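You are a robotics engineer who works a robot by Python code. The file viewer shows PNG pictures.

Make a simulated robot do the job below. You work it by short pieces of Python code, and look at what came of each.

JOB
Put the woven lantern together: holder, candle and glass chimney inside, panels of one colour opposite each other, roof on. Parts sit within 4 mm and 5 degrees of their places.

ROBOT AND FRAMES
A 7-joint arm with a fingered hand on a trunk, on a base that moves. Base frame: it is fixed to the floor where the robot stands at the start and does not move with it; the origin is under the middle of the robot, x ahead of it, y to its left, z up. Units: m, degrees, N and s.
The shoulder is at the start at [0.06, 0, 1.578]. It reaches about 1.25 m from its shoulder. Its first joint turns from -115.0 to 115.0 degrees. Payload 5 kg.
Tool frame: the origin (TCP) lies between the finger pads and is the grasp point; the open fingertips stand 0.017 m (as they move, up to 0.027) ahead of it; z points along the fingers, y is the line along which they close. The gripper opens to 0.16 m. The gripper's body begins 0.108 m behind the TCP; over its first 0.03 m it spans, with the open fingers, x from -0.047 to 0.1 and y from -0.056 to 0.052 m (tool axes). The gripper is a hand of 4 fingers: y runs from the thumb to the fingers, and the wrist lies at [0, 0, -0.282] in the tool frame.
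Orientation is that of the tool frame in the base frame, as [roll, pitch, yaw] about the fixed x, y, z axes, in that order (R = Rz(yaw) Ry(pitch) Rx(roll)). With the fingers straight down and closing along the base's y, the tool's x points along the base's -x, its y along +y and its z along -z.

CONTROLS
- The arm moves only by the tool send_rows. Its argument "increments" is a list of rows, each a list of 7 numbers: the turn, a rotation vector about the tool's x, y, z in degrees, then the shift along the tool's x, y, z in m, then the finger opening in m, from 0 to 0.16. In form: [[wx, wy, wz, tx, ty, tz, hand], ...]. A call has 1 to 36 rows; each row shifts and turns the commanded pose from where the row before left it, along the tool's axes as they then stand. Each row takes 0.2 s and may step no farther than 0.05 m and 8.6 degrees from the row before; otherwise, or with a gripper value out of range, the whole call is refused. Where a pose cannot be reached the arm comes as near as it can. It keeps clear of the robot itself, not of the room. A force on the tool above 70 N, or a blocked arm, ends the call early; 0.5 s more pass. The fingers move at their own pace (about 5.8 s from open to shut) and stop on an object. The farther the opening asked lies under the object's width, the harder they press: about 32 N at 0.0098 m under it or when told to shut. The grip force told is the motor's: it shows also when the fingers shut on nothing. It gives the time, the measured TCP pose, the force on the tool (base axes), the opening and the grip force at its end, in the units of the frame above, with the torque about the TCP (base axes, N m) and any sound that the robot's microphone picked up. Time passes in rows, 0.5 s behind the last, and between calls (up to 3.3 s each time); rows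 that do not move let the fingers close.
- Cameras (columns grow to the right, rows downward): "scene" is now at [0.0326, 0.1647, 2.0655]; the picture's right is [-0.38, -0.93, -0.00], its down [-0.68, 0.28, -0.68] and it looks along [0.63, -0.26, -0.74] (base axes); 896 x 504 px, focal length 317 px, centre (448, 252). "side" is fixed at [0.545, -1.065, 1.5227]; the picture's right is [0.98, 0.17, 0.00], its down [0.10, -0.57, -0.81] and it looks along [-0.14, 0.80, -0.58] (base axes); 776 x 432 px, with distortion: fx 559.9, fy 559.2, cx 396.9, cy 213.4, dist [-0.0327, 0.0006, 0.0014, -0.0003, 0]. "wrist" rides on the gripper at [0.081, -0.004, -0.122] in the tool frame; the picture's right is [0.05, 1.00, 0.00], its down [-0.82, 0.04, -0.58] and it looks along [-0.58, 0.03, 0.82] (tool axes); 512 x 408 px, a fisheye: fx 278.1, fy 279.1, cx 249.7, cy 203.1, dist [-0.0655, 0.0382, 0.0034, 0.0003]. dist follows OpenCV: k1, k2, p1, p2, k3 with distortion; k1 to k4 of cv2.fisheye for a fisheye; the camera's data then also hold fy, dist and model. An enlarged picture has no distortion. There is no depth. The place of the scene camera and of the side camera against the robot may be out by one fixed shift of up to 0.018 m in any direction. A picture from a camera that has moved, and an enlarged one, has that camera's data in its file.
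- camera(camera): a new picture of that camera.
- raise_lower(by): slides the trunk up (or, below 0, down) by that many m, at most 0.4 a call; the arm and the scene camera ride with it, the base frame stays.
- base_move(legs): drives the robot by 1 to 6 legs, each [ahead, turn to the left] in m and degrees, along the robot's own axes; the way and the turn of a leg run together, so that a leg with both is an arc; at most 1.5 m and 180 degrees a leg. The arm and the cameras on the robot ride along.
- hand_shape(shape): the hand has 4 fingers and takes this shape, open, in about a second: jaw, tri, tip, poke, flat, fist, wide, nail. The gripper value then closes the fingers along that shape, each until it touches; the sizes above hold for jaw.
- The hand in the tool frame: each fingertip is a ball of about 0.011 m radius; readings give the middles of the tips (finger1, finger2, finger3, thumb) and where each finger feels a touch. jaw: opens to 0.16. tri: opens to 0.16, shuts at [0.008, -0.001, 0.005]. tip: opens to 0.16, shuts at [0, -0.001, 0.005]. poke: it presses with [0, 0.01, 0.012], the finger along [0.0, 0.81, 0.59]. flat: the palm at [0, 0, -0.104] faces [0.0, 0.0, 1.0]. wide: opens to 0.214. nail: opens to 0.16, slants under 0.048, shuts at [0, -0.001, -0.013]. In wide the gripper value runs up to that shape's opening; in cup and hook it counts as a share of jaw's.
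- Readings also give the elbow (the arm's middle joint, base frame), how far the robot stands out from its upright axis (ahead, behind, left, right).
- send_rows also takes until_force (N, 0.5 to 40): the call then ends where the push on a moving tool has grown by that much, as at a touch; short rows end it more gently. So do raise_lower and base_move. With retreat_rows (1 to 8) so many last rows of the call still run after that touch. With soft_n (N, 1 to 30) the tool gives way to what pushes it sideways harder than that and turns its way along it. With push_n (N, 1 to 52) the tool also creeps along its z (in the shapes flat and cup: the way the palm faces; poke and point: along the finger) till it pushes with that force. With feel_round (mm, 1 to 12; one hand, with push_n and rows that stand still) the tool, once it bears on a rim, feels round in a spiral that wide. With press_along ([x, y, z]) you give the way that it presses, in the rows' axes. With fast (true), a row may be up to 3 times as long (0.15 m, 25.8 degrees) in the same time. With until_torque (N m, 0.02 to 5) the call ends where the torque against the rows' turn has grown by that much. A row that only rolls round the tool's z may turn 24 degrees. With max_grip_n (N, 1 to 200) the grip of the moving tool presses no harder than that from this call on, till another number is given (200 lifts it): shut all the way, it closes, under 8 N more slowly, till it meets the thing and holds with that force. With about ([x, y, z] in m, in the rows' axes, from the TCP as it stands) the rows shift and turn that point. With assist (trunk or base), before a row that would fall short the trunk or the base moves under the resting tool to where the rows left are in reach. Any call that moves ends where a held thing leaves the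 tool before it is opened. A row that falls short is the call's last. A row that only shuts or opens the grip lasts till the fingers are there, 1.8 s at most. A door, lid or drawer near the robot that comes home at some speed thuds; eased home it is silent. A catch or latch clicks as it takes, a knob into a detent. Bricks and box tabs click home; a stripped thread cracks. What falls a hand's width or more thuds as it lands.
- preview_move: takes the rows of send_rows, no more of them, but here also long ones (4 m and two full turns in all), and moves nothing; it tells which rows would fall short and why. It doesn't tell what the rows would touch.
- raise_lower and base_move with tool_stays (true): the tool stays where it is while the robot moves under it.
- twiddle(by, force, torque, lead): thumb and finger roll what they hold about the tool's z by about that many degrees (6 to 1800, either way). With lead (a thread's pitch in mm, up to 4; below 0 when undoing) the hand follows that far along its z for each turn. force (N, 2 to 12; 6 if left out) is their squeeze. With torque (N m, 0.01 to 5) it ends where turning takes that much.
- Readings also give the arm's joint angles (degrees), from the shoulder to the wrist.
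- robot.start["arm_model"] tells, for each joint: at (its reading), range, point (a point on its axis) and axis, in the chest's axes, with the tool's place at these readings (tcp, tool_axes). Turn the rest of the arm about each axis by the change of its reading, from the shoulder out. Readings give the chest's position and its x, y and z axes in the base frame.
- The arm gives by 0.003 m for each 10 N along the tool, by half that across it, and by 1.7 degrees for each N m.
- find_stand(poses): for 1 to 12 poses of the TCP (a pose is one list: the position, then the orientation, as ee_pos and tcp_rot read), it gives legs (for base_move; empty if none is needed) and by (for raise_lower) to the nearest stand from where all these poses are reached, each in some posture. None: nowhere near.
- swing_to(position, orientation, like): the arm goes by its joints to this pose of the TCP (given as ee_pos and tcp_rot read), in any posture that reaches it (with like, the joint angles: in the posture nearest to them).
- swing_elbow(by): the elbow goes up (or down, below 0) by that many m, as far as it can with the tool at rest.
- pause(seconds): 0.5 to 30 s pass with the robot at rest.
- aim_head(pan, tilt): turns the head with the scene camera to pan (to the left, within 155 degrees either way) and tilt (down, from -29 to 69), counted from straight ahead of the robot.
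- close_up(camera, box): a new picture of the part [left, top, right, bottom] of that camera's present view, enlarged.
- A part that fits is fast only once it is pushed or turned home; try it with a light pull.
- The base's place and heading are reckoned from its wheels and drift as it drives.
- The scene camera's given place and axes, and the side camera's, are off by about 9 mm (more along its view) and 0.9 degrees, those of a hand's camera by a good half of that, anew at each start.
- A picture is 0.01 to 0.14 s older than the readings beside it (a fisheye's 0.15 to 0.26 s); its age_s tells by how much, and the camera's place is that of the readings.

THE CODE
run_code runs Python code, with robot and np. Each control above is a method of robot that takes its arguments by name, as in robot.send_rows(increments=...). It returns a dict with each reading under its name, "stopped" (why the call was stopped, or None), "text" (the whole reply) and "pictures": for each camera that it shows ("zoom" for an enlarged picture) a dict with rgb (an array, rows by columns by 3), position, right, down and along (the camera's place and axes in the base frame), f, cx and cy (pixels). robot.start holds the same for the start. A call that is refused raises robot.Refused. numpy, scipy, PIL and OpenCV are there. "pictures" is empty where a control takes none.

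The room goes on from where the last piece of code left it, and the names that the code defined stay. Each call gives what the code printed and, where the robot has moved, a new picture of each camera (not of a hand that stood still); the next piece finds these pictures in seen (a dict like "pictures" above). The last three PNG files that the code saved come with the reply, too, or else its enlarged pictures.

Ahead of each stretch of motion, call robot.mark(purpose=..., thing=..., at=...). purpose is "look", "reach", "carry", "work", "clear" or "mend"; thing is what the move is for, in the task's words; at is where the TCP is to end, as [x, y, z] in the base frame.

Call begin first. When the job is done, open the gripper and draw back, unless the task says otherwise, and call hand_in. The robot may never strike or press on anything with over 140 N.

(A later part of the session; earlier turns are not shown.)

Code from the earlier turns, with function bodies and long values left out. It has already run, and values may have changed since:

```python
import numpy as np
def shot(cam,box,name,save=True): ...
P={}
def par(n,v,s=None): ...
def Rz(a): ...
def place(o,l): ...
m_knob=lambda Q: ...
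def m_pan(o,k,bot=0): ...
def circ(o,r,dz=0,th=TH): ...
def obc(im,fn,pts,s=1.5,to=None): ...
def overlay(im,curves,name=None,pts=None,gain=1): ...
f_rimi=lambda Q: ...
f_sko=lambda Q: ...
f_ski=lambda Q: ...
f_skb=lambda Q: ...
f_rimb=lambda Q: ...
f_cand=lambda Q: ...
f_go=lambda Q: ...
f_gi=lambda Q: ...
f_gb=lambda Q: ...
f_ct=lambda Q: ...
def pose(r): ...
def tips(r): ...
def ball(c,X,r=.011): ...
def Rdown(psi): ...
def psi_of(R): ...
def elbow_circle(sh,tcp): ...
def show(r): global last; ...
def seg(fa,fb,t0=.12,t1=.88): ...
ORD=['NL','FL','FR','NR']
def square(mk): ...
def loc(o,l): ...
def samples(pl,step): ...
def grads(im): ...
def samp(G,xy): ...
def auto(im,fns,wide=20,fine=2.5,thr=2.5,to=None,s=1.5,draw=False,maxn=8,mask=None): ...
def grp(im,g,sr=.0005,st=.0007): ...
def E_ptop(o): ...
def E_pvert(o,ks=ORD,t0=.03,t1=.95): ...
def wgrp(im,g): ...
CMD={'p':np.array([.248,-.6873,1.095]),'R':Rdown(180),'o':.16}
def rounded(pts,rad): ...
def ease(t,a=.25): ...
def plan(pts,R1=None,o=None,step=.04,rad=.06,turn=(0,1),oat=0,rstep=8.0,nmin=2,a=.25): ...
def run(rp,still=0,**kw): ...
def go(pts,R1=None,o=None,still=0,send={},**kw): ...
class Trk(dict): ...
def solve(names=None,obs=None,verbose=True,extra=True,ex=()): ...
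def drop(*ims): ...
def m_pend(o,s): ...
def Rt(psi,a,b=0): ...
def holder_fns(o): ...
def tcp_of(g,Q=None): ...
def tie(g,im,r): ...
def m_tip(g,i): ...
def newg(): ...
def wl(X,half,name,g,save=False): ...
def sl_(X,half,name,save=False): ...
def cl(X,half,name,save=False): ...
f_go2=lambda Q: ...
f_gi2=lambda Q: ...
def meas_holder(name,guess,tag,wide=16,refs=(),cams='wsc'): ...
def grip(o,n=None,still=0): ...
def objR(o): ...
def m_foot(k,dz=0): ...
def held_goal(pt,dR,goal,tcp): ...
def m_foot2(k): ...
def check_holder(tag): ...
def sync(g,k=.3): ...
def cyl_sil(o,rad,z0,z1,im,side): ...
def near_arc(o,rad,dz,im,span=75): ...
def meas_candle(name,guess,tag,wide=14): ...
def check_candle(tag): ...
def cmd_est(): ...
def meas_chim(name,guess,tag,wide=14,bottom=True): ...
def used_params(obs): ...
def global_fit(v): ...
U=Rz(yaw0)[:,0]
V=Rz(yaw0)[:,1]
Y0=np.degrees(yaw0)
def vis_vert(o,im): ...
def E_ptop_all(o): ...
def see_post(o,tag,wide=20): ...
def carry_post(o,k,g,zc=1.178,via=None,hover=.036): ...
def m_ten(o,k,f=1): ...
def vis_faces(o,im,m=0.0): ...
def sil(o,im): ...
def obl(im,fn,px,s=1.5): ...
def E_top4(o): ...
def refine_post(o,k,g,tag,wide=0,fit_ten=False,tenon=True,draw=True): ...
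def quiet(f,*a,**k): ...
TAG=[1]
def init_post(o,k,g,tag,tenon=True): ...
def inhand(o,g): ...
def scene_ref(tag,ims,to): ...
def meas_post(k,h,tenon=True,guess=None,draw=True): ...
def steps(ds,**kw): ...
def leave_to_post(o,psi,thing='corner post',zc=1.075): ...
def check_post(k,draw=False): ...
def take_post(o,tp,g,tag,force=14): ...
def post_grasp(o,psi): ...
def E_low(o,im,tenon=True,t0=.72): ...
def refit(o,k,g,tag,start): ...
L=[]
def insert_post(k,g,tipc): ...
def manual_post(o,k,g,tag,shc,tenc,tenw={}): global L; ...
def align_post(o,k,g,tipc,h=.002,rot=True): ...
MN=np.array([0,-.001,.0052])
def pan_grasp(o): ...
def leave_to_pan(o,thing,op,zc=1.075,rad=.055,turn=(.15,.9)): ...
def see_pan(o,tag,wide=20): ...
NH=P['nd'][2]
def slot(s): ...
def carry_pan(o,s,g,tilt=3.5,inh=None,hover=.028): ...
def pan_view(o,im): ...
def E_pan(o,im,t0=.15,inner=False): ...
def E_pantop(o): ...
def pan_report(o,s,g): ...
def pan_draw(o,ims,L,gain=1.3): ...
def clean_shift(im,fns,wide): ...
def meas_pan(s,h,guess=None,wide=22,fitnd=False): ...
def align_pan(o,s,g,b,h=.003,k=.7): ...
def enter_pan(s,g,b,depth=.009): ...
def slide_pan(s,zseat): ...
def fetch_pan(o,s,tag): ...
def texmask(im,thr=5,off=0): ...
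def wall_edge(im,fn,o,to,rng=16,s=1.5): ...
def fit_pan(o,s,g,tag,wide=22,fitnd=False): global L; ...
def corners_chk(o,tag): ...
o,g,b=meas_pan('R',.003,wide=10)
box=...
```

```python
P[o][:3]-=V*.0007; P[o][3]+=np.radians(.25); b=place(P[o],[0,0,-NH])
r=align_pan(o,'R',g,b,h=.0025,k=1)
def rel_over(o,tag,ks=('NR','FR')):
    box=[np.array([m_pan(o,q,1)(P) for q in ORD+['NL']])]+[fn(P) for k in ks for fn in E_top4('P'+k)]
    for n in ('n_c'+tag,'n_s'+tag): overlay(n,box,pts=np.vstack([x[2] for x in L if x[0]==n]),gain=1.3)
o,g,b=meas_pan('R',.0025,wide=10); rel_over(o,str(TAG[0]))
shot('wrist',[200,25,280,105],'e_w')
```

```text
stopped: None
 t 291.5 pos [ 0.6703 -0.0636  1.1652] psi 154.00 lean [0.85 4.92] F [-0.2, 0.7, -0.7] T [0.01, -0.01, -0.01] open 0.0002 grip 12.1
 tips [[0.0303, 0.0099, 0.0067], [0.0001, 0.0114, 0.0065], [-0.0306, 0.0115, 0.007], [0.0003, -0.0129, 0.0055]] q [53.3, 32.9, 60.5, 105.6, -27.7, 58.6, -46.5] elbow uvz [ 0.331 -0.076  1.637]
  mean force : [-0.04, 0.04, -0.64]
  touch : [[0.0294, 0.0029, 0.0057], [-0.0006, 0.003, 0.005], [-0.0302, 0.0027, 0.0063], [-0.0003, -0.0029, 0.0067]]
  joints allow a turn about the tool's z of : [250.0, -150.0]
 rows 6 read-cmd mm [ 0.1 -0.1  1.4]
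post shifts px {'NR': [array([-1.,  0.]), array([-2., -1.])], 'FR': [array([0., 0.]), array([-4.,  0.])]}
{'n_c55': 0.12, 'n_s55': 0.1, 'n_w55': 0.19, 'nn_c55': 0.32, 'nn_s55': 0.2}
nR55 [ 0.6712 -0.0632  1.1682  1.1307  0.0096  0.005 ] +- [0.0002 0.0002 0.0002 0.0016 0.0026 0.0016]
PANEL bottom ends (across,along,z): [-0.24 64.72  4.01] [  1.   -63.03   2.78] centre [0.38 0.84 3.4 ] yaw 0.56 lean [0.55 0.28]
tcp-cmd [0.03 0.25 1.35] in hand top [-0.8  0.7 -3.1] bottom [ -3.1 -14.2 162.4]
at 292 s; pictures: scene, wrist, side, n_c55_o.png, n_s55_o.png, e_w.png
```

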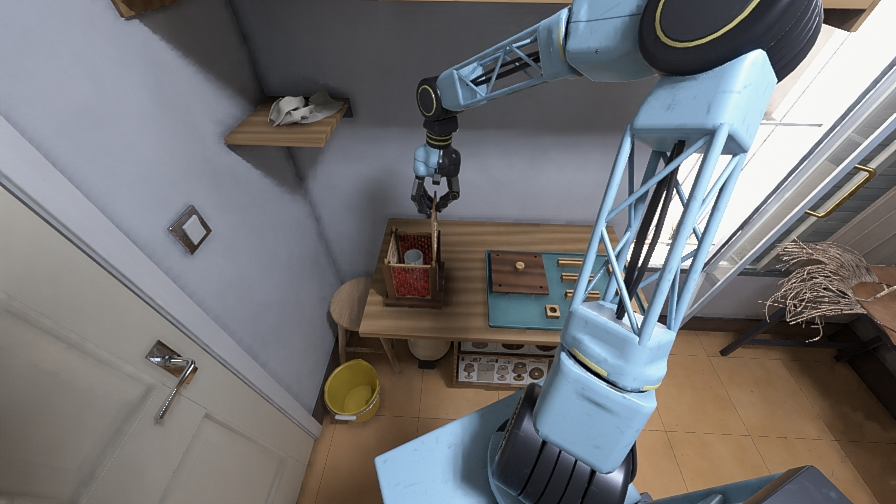

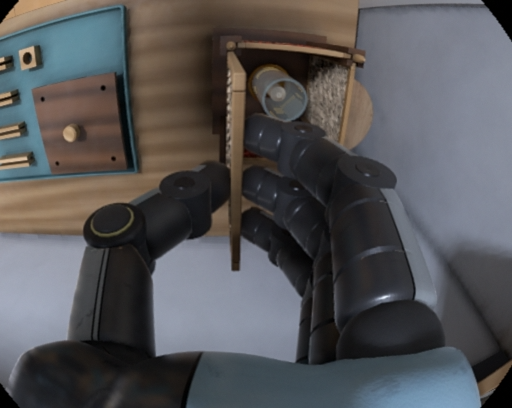

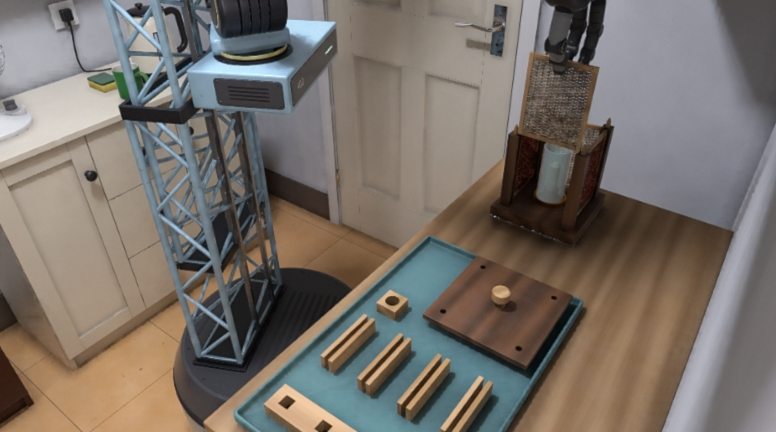

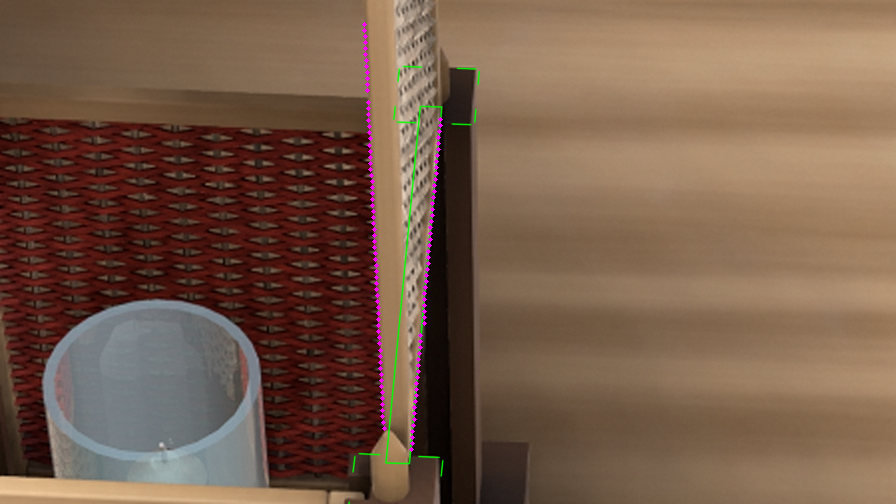

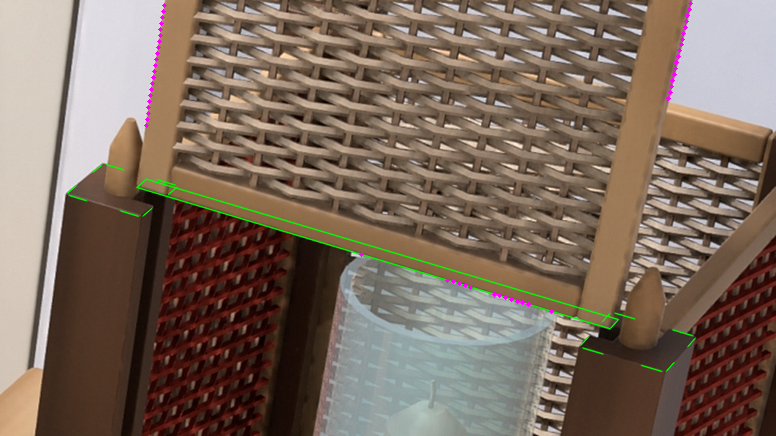

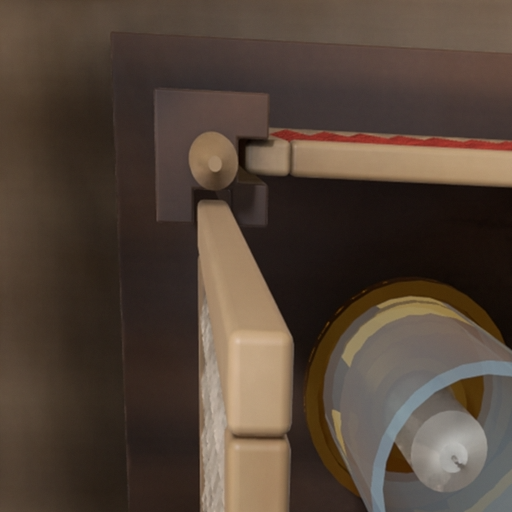

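```python
r=robot.pause(seconds=0.5); last=r; print(pose(r)[0])
o,g,b=meas_pan('R',.0025,wide=10); rel_over(o,str(TAG[0]))
shot('wrist',[200,25,280,105],'e_w')
```

```text
[ 0.6703 -0.0636  1.1652]
post shifts px {'NR': [array([-1.,  1.]), array([-2., -1.])], 'FR': [array([0., 0.]), array([-2.,  0.])]}
{'n_c56': 0.11, 'n_s56': 0.11, 'n_w56': 0.12, 'nn_c56': 0.24, 'nn_s56': 0.21}
nR56 [ 0.6712 -0.0633  1.1681  1.1306  0.0131  0.0062] +- [0.0002 0.0002 0.0002 0.0016 0.0026 0.0016]
PANEL bottom ends (across,along,z): [-0.45 65.24  4.13] [  0.78 -62.5    2.45] centre [0.17 1.37 3.29] yaw 0.55 lean [0.75 0.36]
tcp-cmd [0.13 0.2  1.47] in hand top [-0.7  0.6 -2.8] bottom [ -2.4 -14.4 162.7]
at 292 s; pictures: scene, wrist, side, n_c56_o.png, n_s56_o.png, e_w.png
```

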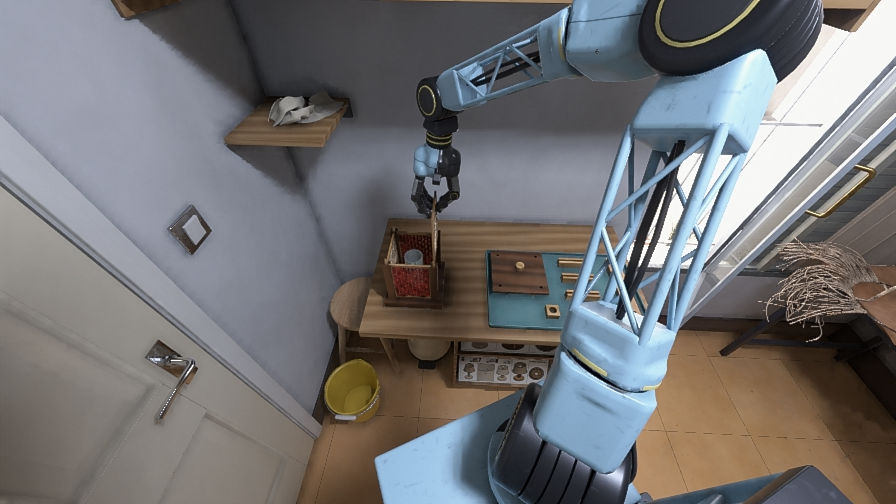

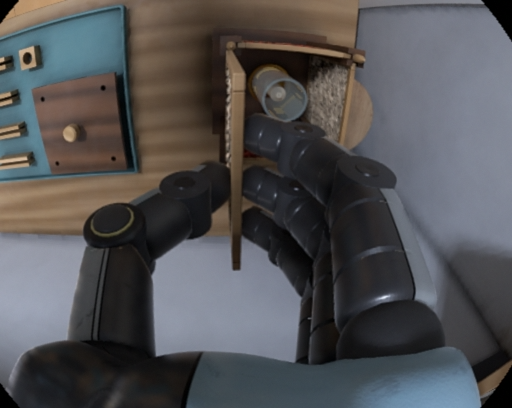

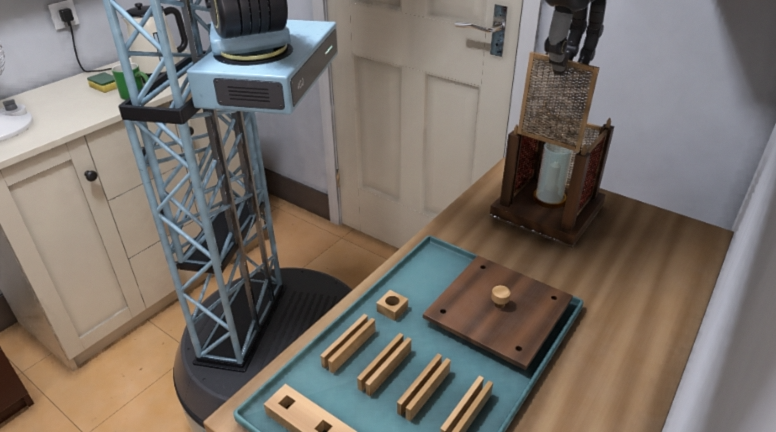

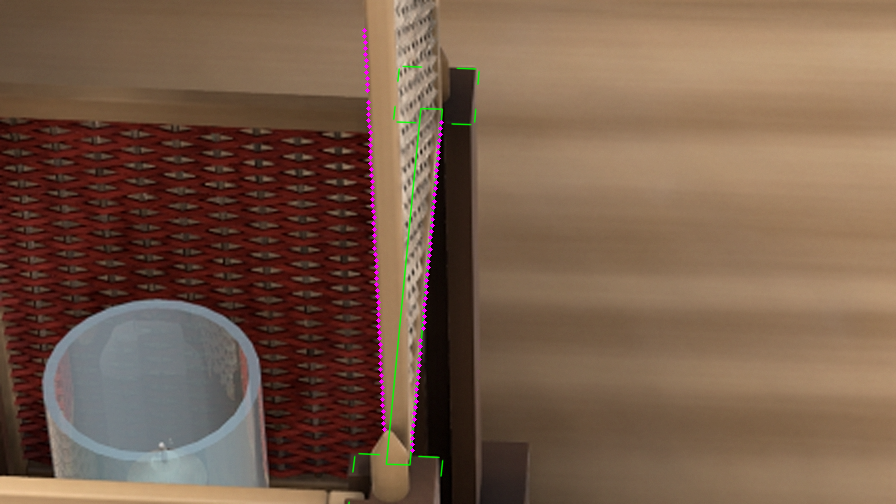

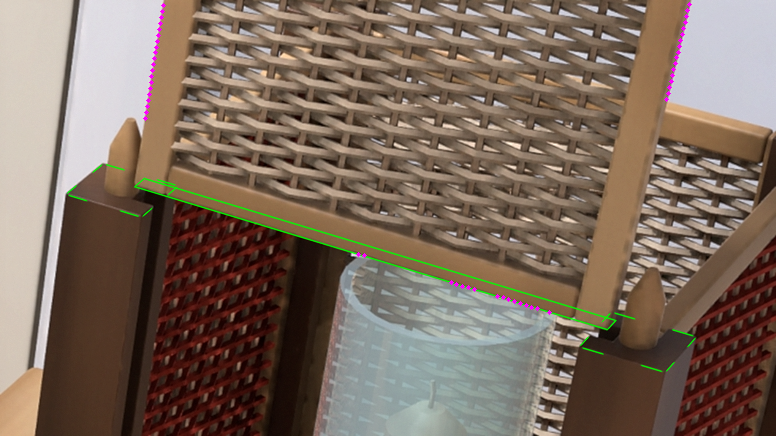

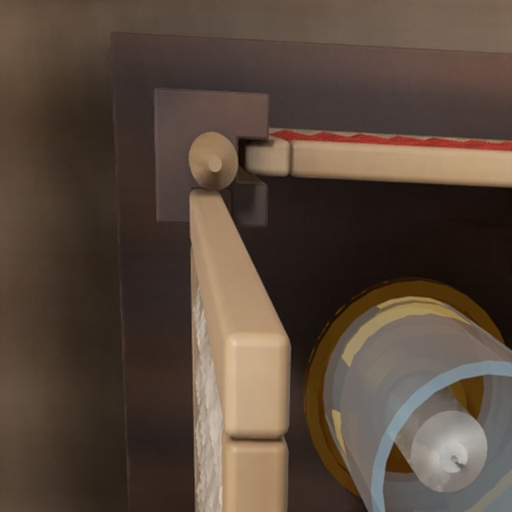

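```python
r=robot.pause(seconds=0.7); last=r; print(pose(r)[0]); print(r['text'][:900])
o,g,b=meas_pan('R',.0025,wide=10)
shot('wrist',[200,25,280,105],'e_w')
```

```text
[ 0.6703 -0.0636  1.1652]
time: 292.7
ee_pos: [0.6703, -0.0636, 1.1652]
tcp_rot: [175.2, -1.4, 154.0]
contact_force: [-0.3, 0.7, 0.1]
mean force: [0.54, -0.09, -0.51]
wrist_torque: [0.05, 0.02, 0.0]
opening: 0.0002
grip_force: 12.3
shape: jaw
fingertips: [[0.0303, 0.0099, 0.0067], [0.0001, 0.0114, 0.0065], [-0.0306, 0.0115, 0.007], [0.0003, -0.0129, 0.0055]]
touch: [[0.0306, 0.0024, 0.0066], [0.0006, 0.0034, 0.0063], [-0.0307, 0.0026, 0.0056], [0.0001, -0.0023, 0.0062]]
joint angles: [53.3, 32.9, 60.5, 105.6, -27.7, 58.6, -46.5]
elbow: [0.2651, -0.2122, 1.6369]
trunk travel left (down, up): [-0.584, 0.406]
robot x, y, heading: [-0.0027, -0.0002, 0.0]
stands out: [0.737, 0.31, 0.35, 0.35]
chest position: [0.0001, 0.0004, 1.2289]
chest axes: [[1.0, 0.0, -0.0001], [0.0, 1.0, 0.0], [0.0001, 0.0, 1.0]]
head pan, tilt: [-22.3, 47.4]
post shifts px {'NR': [array([0., 0.]), array([-2., -1.])], 'FR': [array([0., 0.]), array([-2.,  0.])]}
{'n_c57': 0.12, 'n_s57': 0.11, 'n_w57': 0.12, 'nn_c57': 0.25, 'nn_s57': 0.21}
nR57 [ 0.6712 -0.0632  1.1681  1.1307  0.0132  0.0062] +- [0.0002 0.0002 0.0002 0.0016 0.0026 0.0016]
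PANEL bottom ends (across,along,z): [-0.43 65.26  4.13] [  0.81 -62.49   2.45] centre [0.19 1.38 3.29] yaw 0.56 lean [0.76 0.36]
tcp-cmd [0.13 0.21 1.47] in hand top [-0.7  0.6 -2.8] bottom [ -2.4 -14.4 162.7]
at 293 s; pictures: scene, wrist, side, nn_c57_o.png, n_w57_o.png, e_w.png
```

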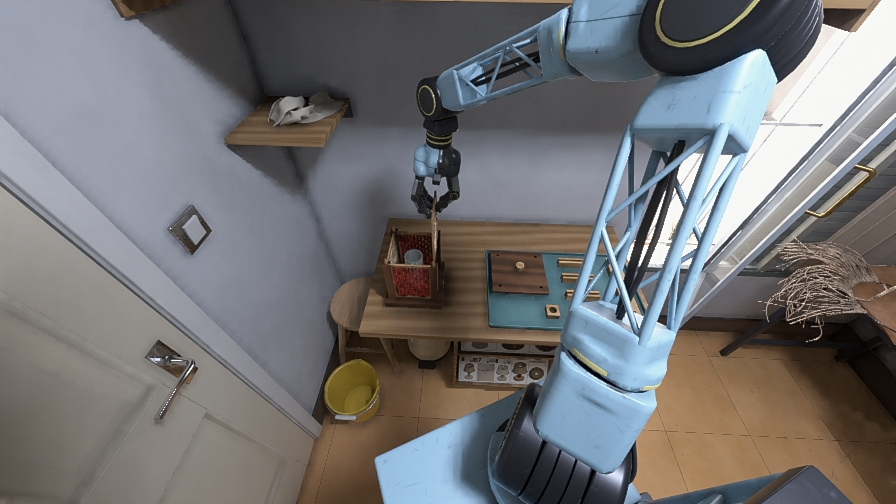

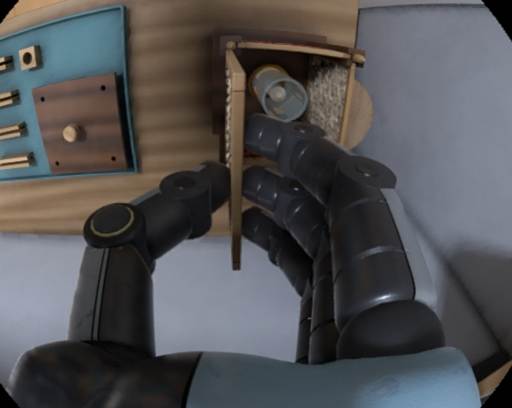

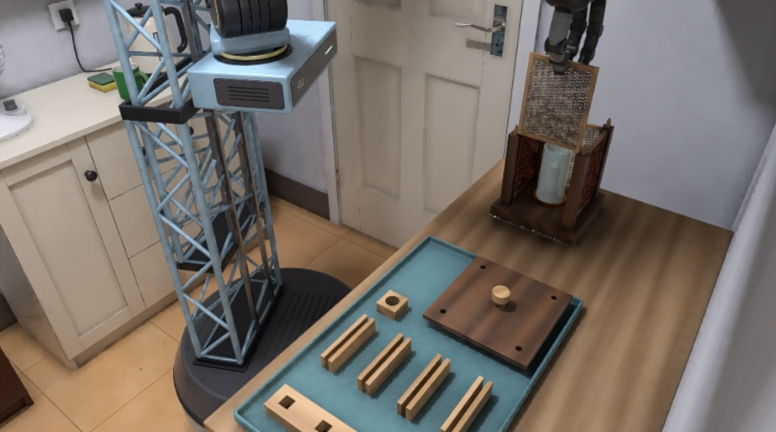

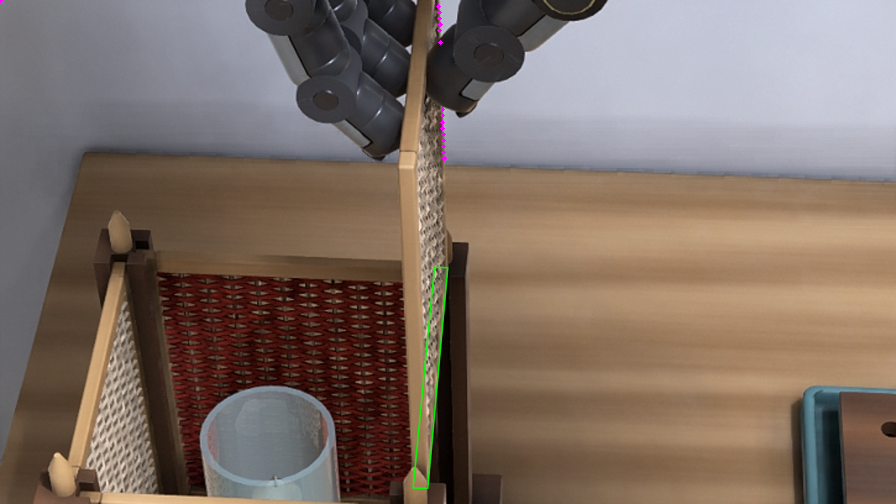

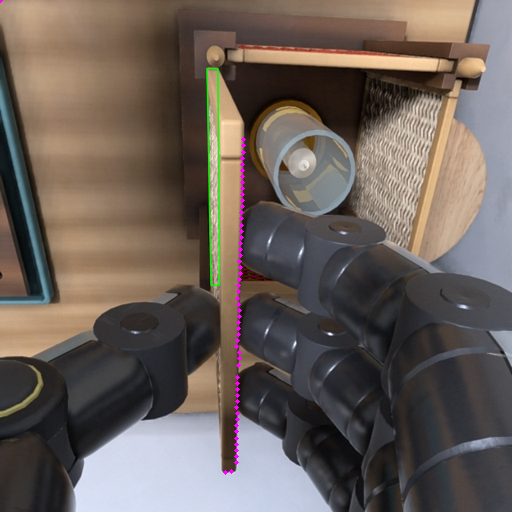

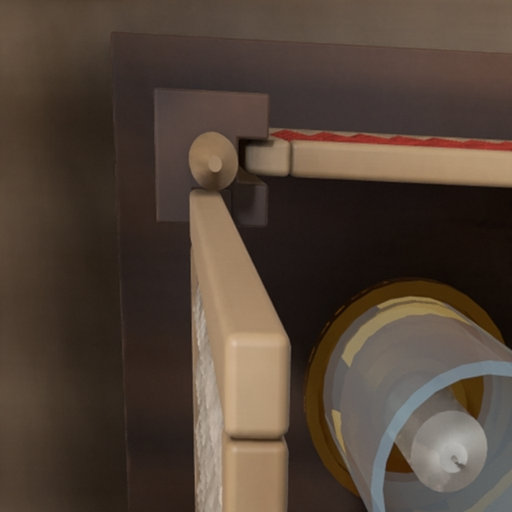

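```python
c,yw=slot('R'); p,R=tcp_of(g); sync(g,1); b2=b-V*.0007
tgt,R1=held_goal(b2,Rz(np.radians(-.6)),c+[0,0,.0026],p); print((tgt-CMD['p'])*1000)
r=go([tgt],R1,step=.006,rstep=1,nmin=2,still=3)
o,g,b=meas_pan('R',.0025,wide=10); rel_over(o,str(TAG[0]))
shot('wrist',[200,25,280,105],'e_w')
```

```text
[ 1.4735 -0.1585 -0.6922]
stopped: None
 t 293.8 pos [ 0.6707 -0.064   1.165 ] psi 153.00 lean [0.93 4.91] F [-0.1, 1.1, -0.2] T [-0.01, -0.01, 0.0] open 0.0002 grip 11.8
 tips [[0.0303, 0.0099, 0.0067], [0.0001, 0.0114, 0.0065], [-0.0306, 0.0115, 0.007], [0.0003, -0.0129, 0.0055]] q [53.1, 32.8, 60.2, 105.6, -27.5, 58.5, -45.7] elbow uvz [ 0.326 -0.072  1.637]
  mean force : [0.28, -0.1, -0.56]
  touch : [[0.0304, 0.002, 0.0068], [-0.0004, 0.0023, 0.0058], [-0.0297, 0.0036, 0.006], [0.0002, -0.0032, 0.0057]]
  joints allow a turn about the tool's z of : [250.0, -160.0]
 rows 5 read-cmd mm [-1.1 -0.6  0.4]
post shifts px {'NR': [array([-1.,  0.]), array([1., 0.])], 'FR': [array([0., 0.]), array([-1.,  0.])]}
{'n_c58': 0.17, 'n_s58': 0.18, 'n_w58': 0.15, 'nn_c58': 0.24, 'nn_s58': 0.25}
nR58 [ 0.6715 -0.0644  1.1685  1.113   0.0117  0.0092] +- [0.0002 0.0002 0.0002 0.0016 0.0026 0.0016]
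PANEL bottom ends (across,along,z): [-0.73 64.25  4.38] [ -1.75 -63.51   2.89] centre [-1.24  0.37  3.64] yaw -0.46 lean [0.67 0.53]
tcp-cmd [-0.61 -1.13  0.36] in hand top [-0.1  0.5 -3.5] bottom [ -2.2 -14.9 161.9]
at 294 s; pictures: scene, wrist, side, n_c58_o.png, n_s58_o.png, e_w.png
```

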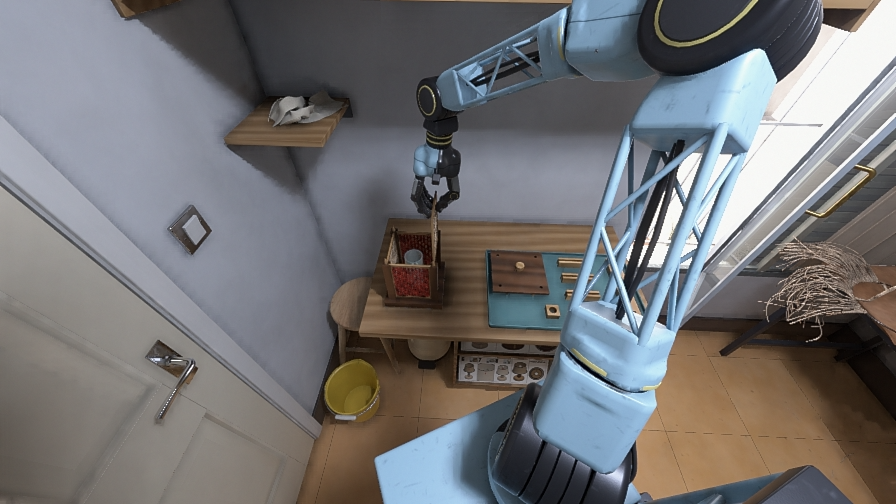

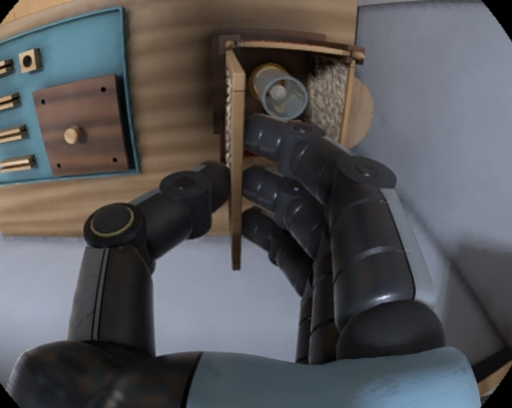

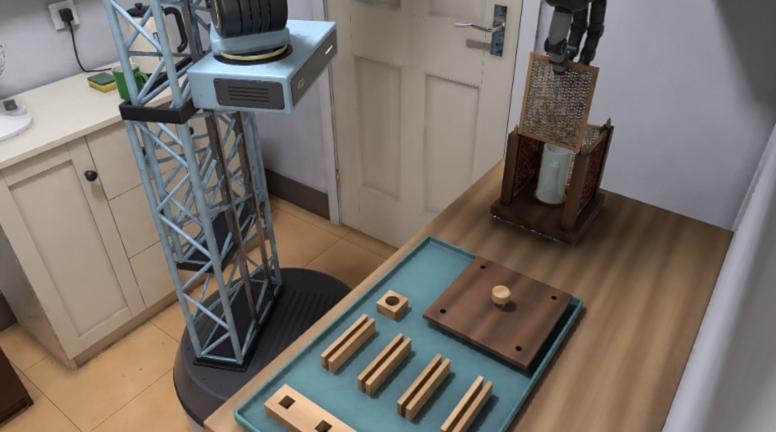

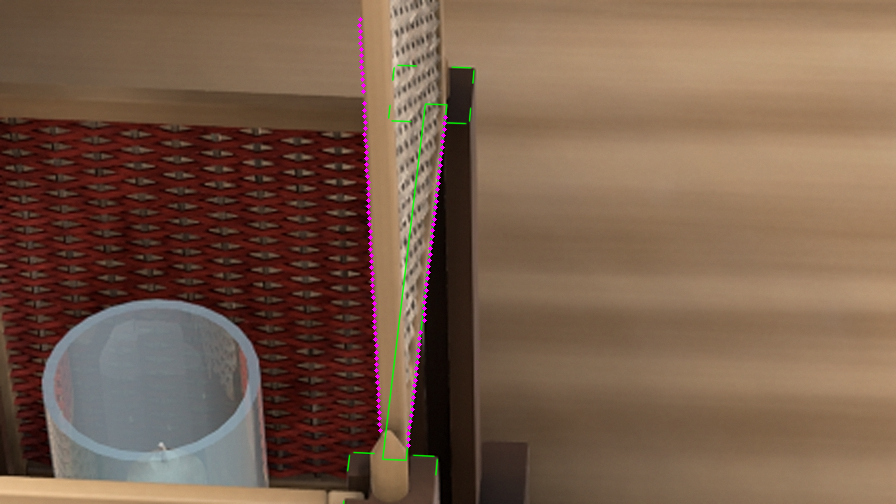

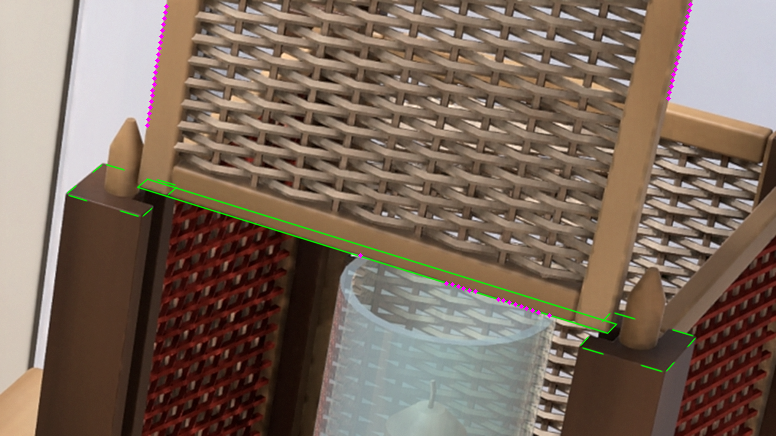

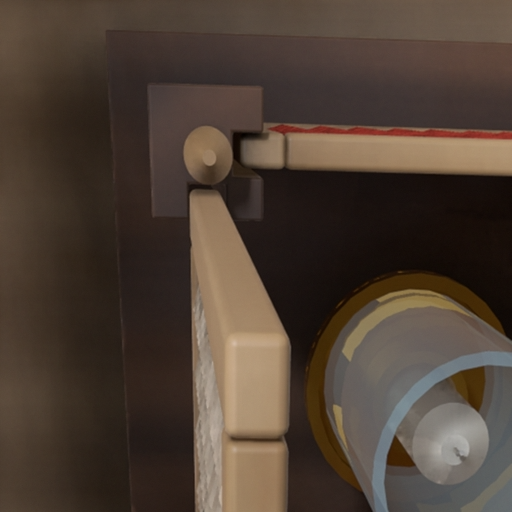

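```python
r,d,zseat=enter_pan('R',g,c-V*.0007-U*.0002+[0,0,(b-c)[2]])
```

```text
stopped: None
 t 295.7 pos [ 0.6739 -0.0633  1.1516] psi 153.00 lean [0.93 4.91] F [-0.5, 0.5, -0.2] T [0.01, -0.04, 0.03] open 0.0002 grip 11.9
 tips [[0.0303, 0.0099, 0.0067], [0.0001, 0.0114, 0.0065], [-0.0306, 0.0115, 0.007], [0.0003, -0.0129, 0.0055]] q [52.3, 33.6, 59.2, 106.1, -28.3, 57.2, -45.1] elbow uvz [ 0.335 -0.072  1.632]
  touch : [[0.0302, 0.0019, 0.0055], [0.0002, 0.0031, 0.0057], [-0.0306, 0.0027, 0.0057], [-0.0002, -0.0023, 0.006]]
  joints allow a turn about the tool's z of : [250.0, -150.0]
 rows 7 read-cmd mm [ 2.2  0.7 -0.7]
panel in by mm 9.684804860405794
at 296 s; pictures: scene, wrist, side, e_s.png, e_c.png, e_w.png
```

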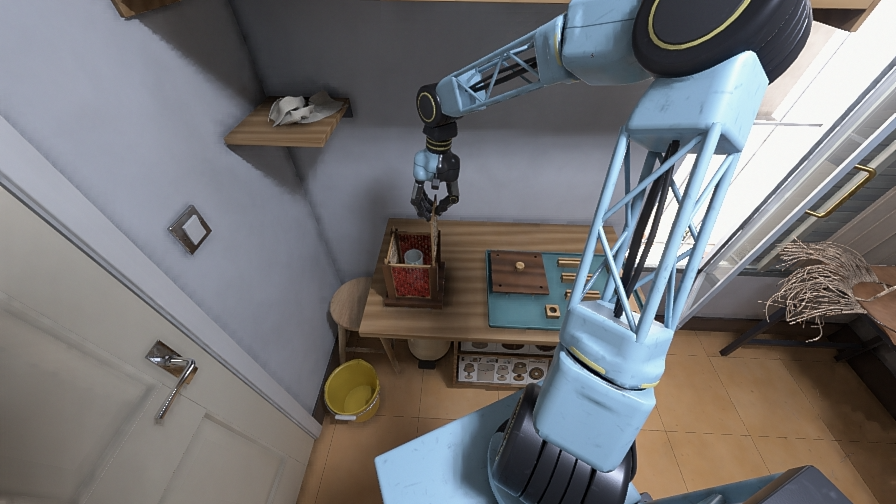

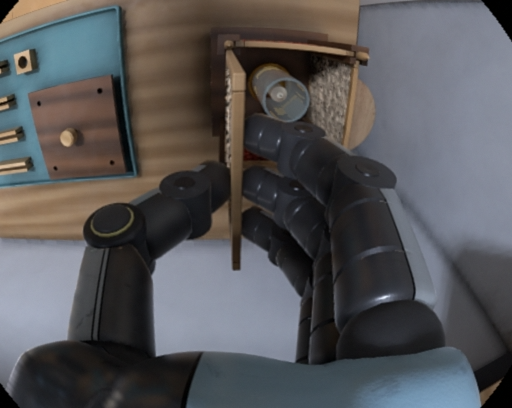

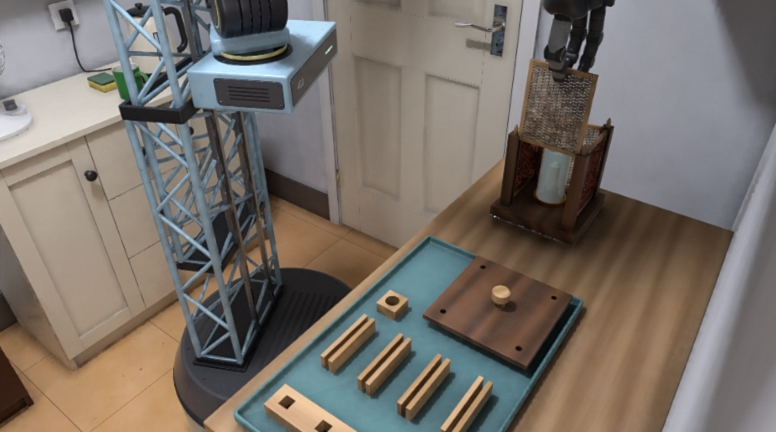

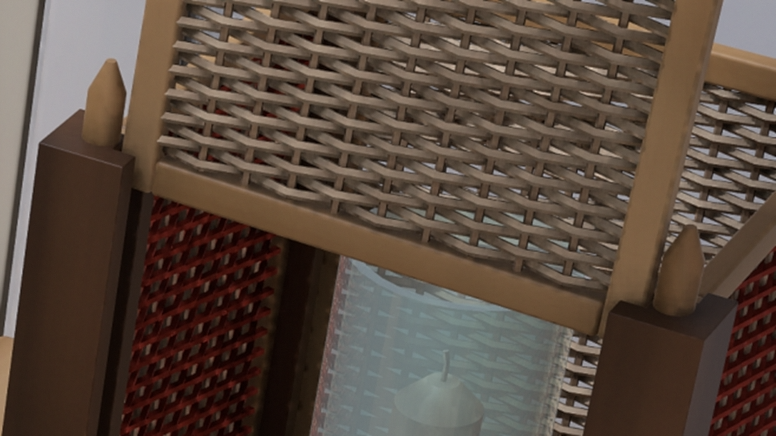

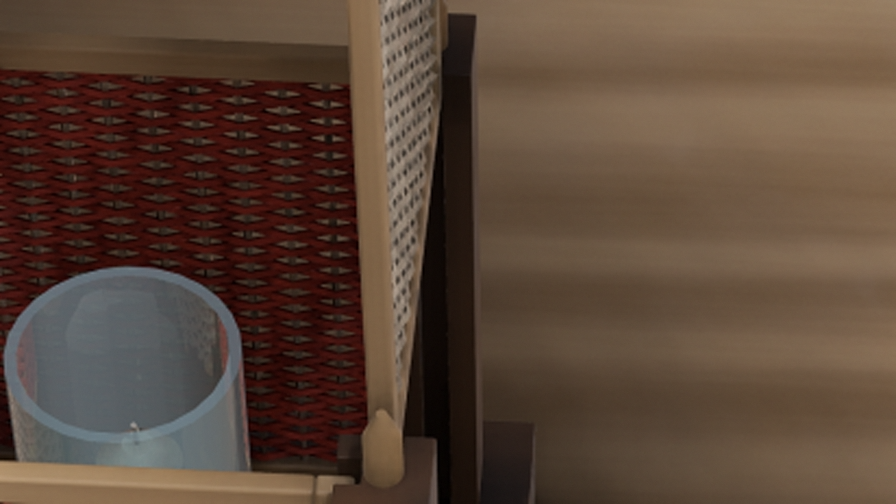

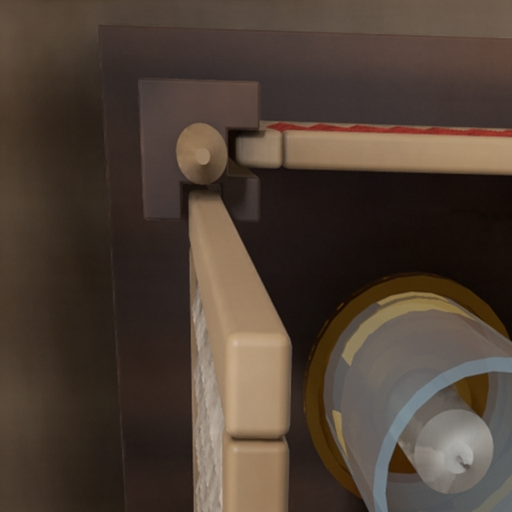

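```python
D=CMD['p'][2]-zseat+.004; n=int(np.ceil(D/.005)); lat=(-U*.0018-V*.0008)/n
r=steps([[lat[0],lat[1],-D/n]]*n,until_force=3.5); print('above seat mm',(pose(r)[0][2]-zseat)*1000)
sl_(c-[0,0,.075],.095,'e_s',True); cl(c-[0,0,.075],.095,'e_c',True)
```

```text
stopped: stopped in row 33: the force on the tool changed by as much as was asked; the commanded pose now lies on the row's line, as far along as the tool got
 t 303.0 pos [ 0.6726 -0.0627  0.9918] psi 153.00 lean [0.93 4.91] F [-1.3, 0.8, 1.9] T [0.05, 0.03, 0.03] open 0.0002 grip 11.6
 tips [[0.0303, 0.0099, 0.0067], [0.0001, 0.0114, 0.0065], [-0.0294, 0.0113, 0.0061], [0.0003, -0.0129, 0.0055]] q [44.3, 43.7, 47.9, 111.1, -39.6, 43.1, -37.8] elbow uvz [ 0.413 -0.06   1.57 ]
  touch : [[0.0304, 0.0021, 0.0056], [0.0001, 0.0022, 0.0058], [-0.03, 0.0029, 0.0061], [0.0006, -0.0039, 0.0068]]
  joints allow a turn about the tool's z of : [290.0, -150.0]
  stopped in row 33 : the force on the tool changed by as much as was asked; the commanded pose now lies on the row's line, as far along as the tool got
 rows 33 read-cmd mm [0. 0. 0.]
above seat mm 0.0912036568108121
at 303 s; pictures: scene, wrist, side, e_s.png, e_c.png
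```

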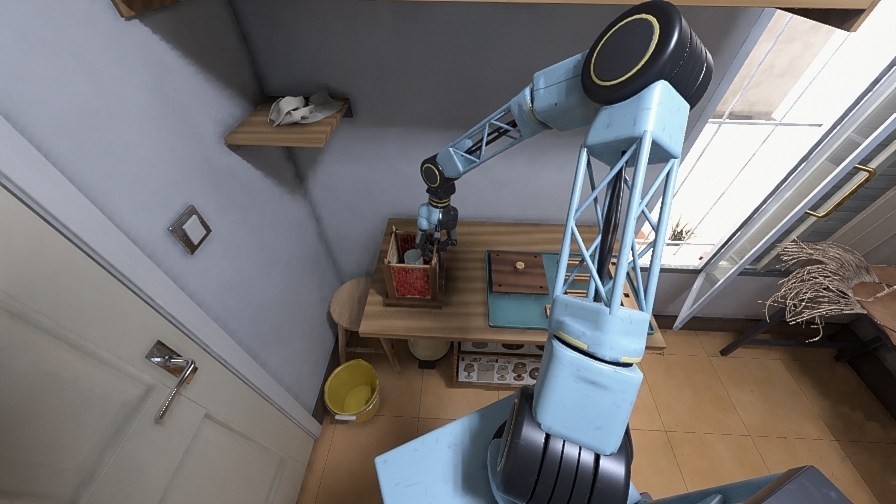

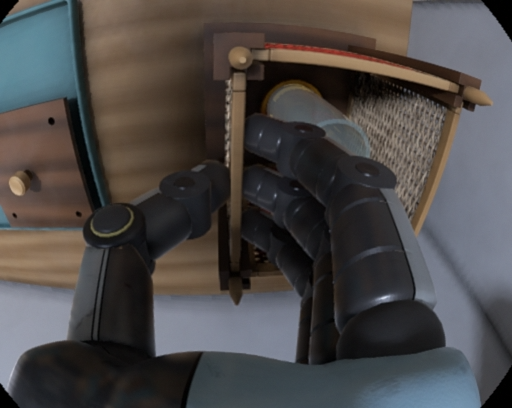

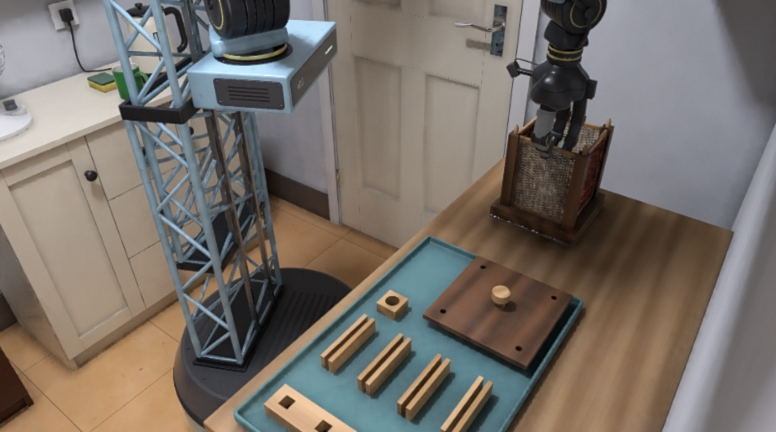

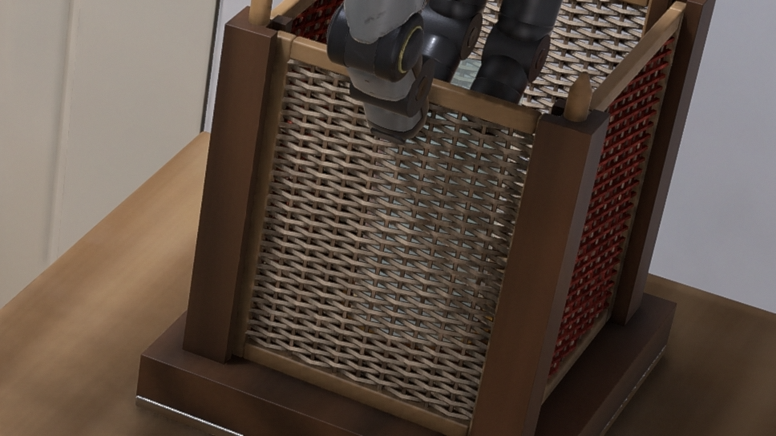

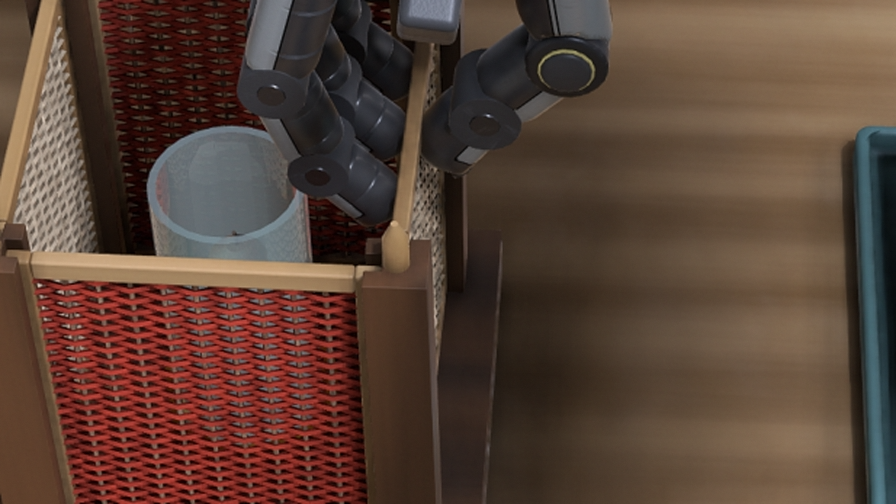

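```python
print(P['roof'], [ (k,P[k]) for k in P if k.startswith('r') or k.startswith('k')], MN)
K=m_knob(P) if callable(m_knob) else None; print(K)
g=newg(); Kc=P['roof'][:3]+[0,0,.018]
sl_(Kc,.04,'kn_s',True); cl(Kc,.04,'kn_c',True); wl(Kc,.04,'kn_w',g,True)
```

```text
[ 0.6    -0.3512  0.8331 -0.4491] [('roof', array([ 0.6   , -0.3512,  0.8331, -0.4491])), ('rd', array([0.0947, 0.0326])), ('rr', array([0.0053]))] [ 0.     -0.001   0.0052]
[ 0.6    -0.3512  0.8657]
at 303 s; pictures: kn_s.png, kn_c.png, kn_w.png
```

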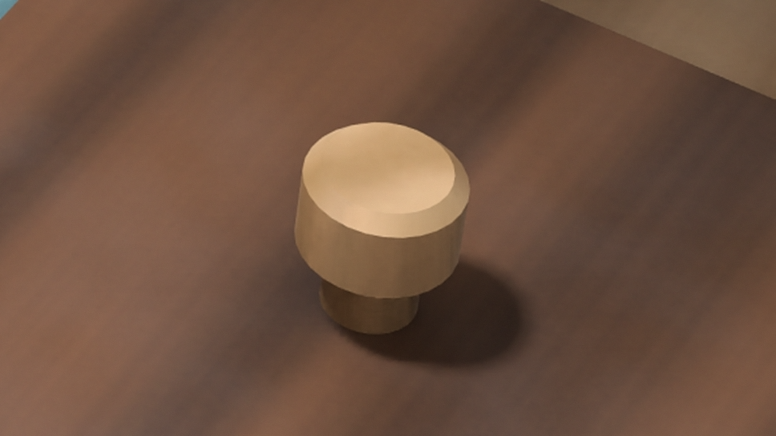

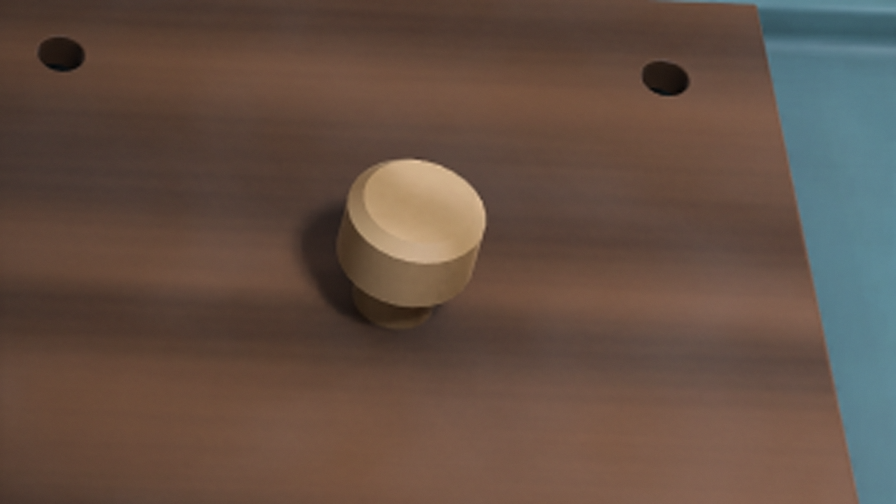

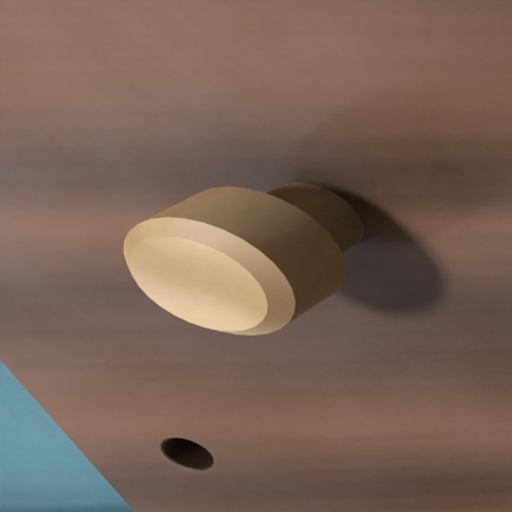

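```python
par('kd',[.015,.031,.018,.009,.0125,.034],[1]*6)   # head r, cyl top, cyl bottom, neck r, top r, top z
def kc(ri,zi,o='roof'): return lambda Q: circ(Q[o],Q['kd'][ri],Q['kd'][zi] if zi is not None else 0)
L=[]
obc('kn_s',kc(0,1),[(303,180),(320,210),(350,229),(390,237),(430,232),(458,215),(470,188),(460,158)],1,L)
obc('kn_s',kc(0,2),[(296,242),(310,269),(345,291),(382,297),(420,294),(450,278)],1,L)
obc('kn_s',kc(3,None),[(321,302),(340,325),(370,333),(400,328),(416,312)],1,L)
obc('kn_s',kc(4,5),[(454,176),(440,202),(400,213),(440,142),(380,122)],1,L)
obc('kn_c',kc(0,1),[(347,205),(360,238),(390,258),(430,263),(465,253),(486,220)],1,L)
obc('kn_c',kc(0,2),[(338,255),(355,285),(385,302),(420,306),(455,297)],1,L)
obc('kn_c',kc(3,None),[(356,308),(375,324),(400,329),(425,321)],1,L)
par('roofk',P['roof'],[.002,.002,.0003,.001])
L=[(im,(lambda Q,fn=fn: fn({**{'kd':Q['kd']},'roof':Q['roofk']})),pts,s,cr) for im,fn,pts,s,cr in L]
solve(['kd','roofk'],L,extra=False)
for im in ('kn_s','kn_c'): overlay(im,[kc(a,b_,'roofk')(P) for a,b_ in ((0,1),(0,2),(3,None),(4,5))])
```

```text
{'kn_c': 0.98, 'kn_s': 0.9}
kd [0.0151 0.0302 0.0152 0.0089 0.012  0.0333] +- [0.0001 0.0003 0.0003 0.0001 0.0001 0.0003]
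roofk [ 0.6    -0.351   0.8332 -0.4491] +- [0.0001 0.0001 0.0002 0.001 ]
at 303 s; pictures: kn_s_o.png, kn_c_o.png
```

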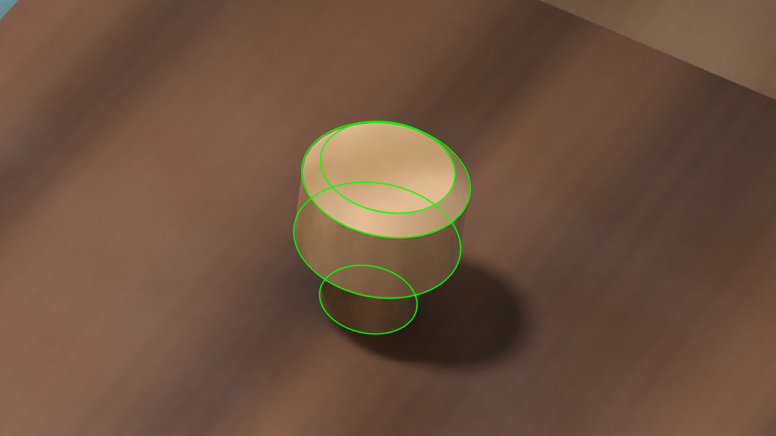

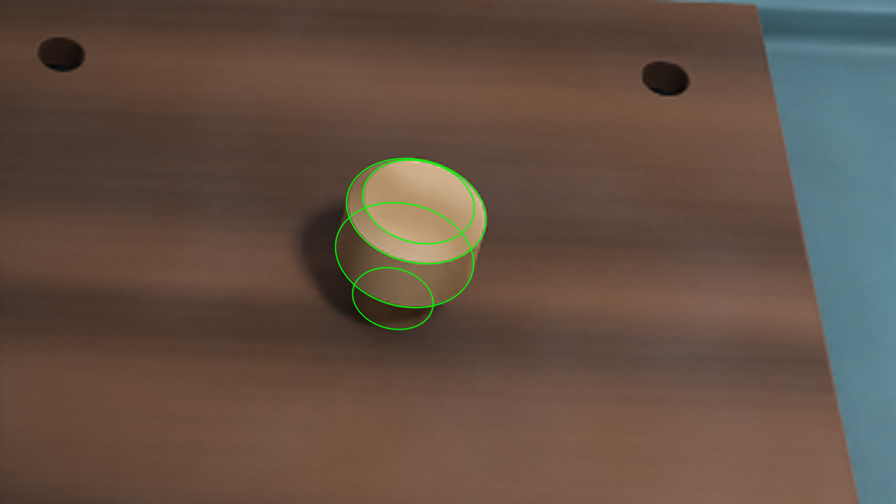

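```python
GK=.0215; MK=np.array([0,-.0012,.0057]); RK=Rt(Y0+180,2.0)
tpk=place(P['roof'],[0,0,GK])-RK@MK; print(tpk)
robot.mark(purpose='clear',thing='panel',at=[*map(float,CMD['p'][:2]),1.07])
grip(.022); CMD['p']=cmd_est()
robot.mark(purpose='reach',thing='roof',at=tpk.tolist())
rp=plan([[*CMD['p'][:2],1.092],[*tpk[:2],.975],tpk+[0,0,.042]],RK,.05,rad=[.055,.06],turn=(.2,.85),oat=.14,step=.04,a=.28)
t=robot.preview_move(increments=rp[0][:36])['text']; print(len(rp[0]),t[:80])
if t.startswith('every row'): r=run(rp,still=2)
```

```text
[ 0.6004 -0.3503  0.8604]
stopped: None
 t 304.3 pos [ 0.6729 -0.0629  0.9914] psi 153.00 lean [0.93 4.91] F [0.1, -0.6, -0.6] T [-0.02, 0.03, -0.01] open 0.0218 grip 0.0
 tips [[0.0293, 0.0219, 0.0062], [0.0004, 0.0212, 0.0059], [-0.0303, 0.0221, 0.007], [0.0005, -0.0243, 0.004]] q [44.3, 43.7, 47.8, 111.0, -39.6, 43.0, -37.7] elbow uvz [ 0.413 -0.06   1.57 ]
  mean force : [-0.3, 0.26, 0.79]
  joints allow a turn about the tool's z of : [290.0, -150.0]
16 every row is in reach
fingertips at the last pose, as now bent (base frame): [[0
stopped: None
 t 308.1 pos [ 0.6005 -0.3491  0.9012] psi 154.10 lean [0.87 2.25] F [0.5, 0.2, -0.6] T [0.01, 0.02, -0.01] open 0.0482 grip 0.0
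 tips [[0.0302, 0.0357, 0.0071], [-0.0003, 0.0351, 0.0075], [-0.0296, 0.0339, 0.0072], [0.0003, -0.0371, 0.0042]] q [64.3, 52.3, 40.9, 106.1, -47.6, 40.8, -60.4] elbow uvz [ 0.396 -0.215  1.51 ]
  mean force : [0.15, -0.37, -0.03]
  joints allow a turn about the tool's z of : [320.0, -130.0]
 rows 18 read-cmd mm [ 0.1  1.2 -1.2]
at 308 s; pictures: scene, wrist, side
```

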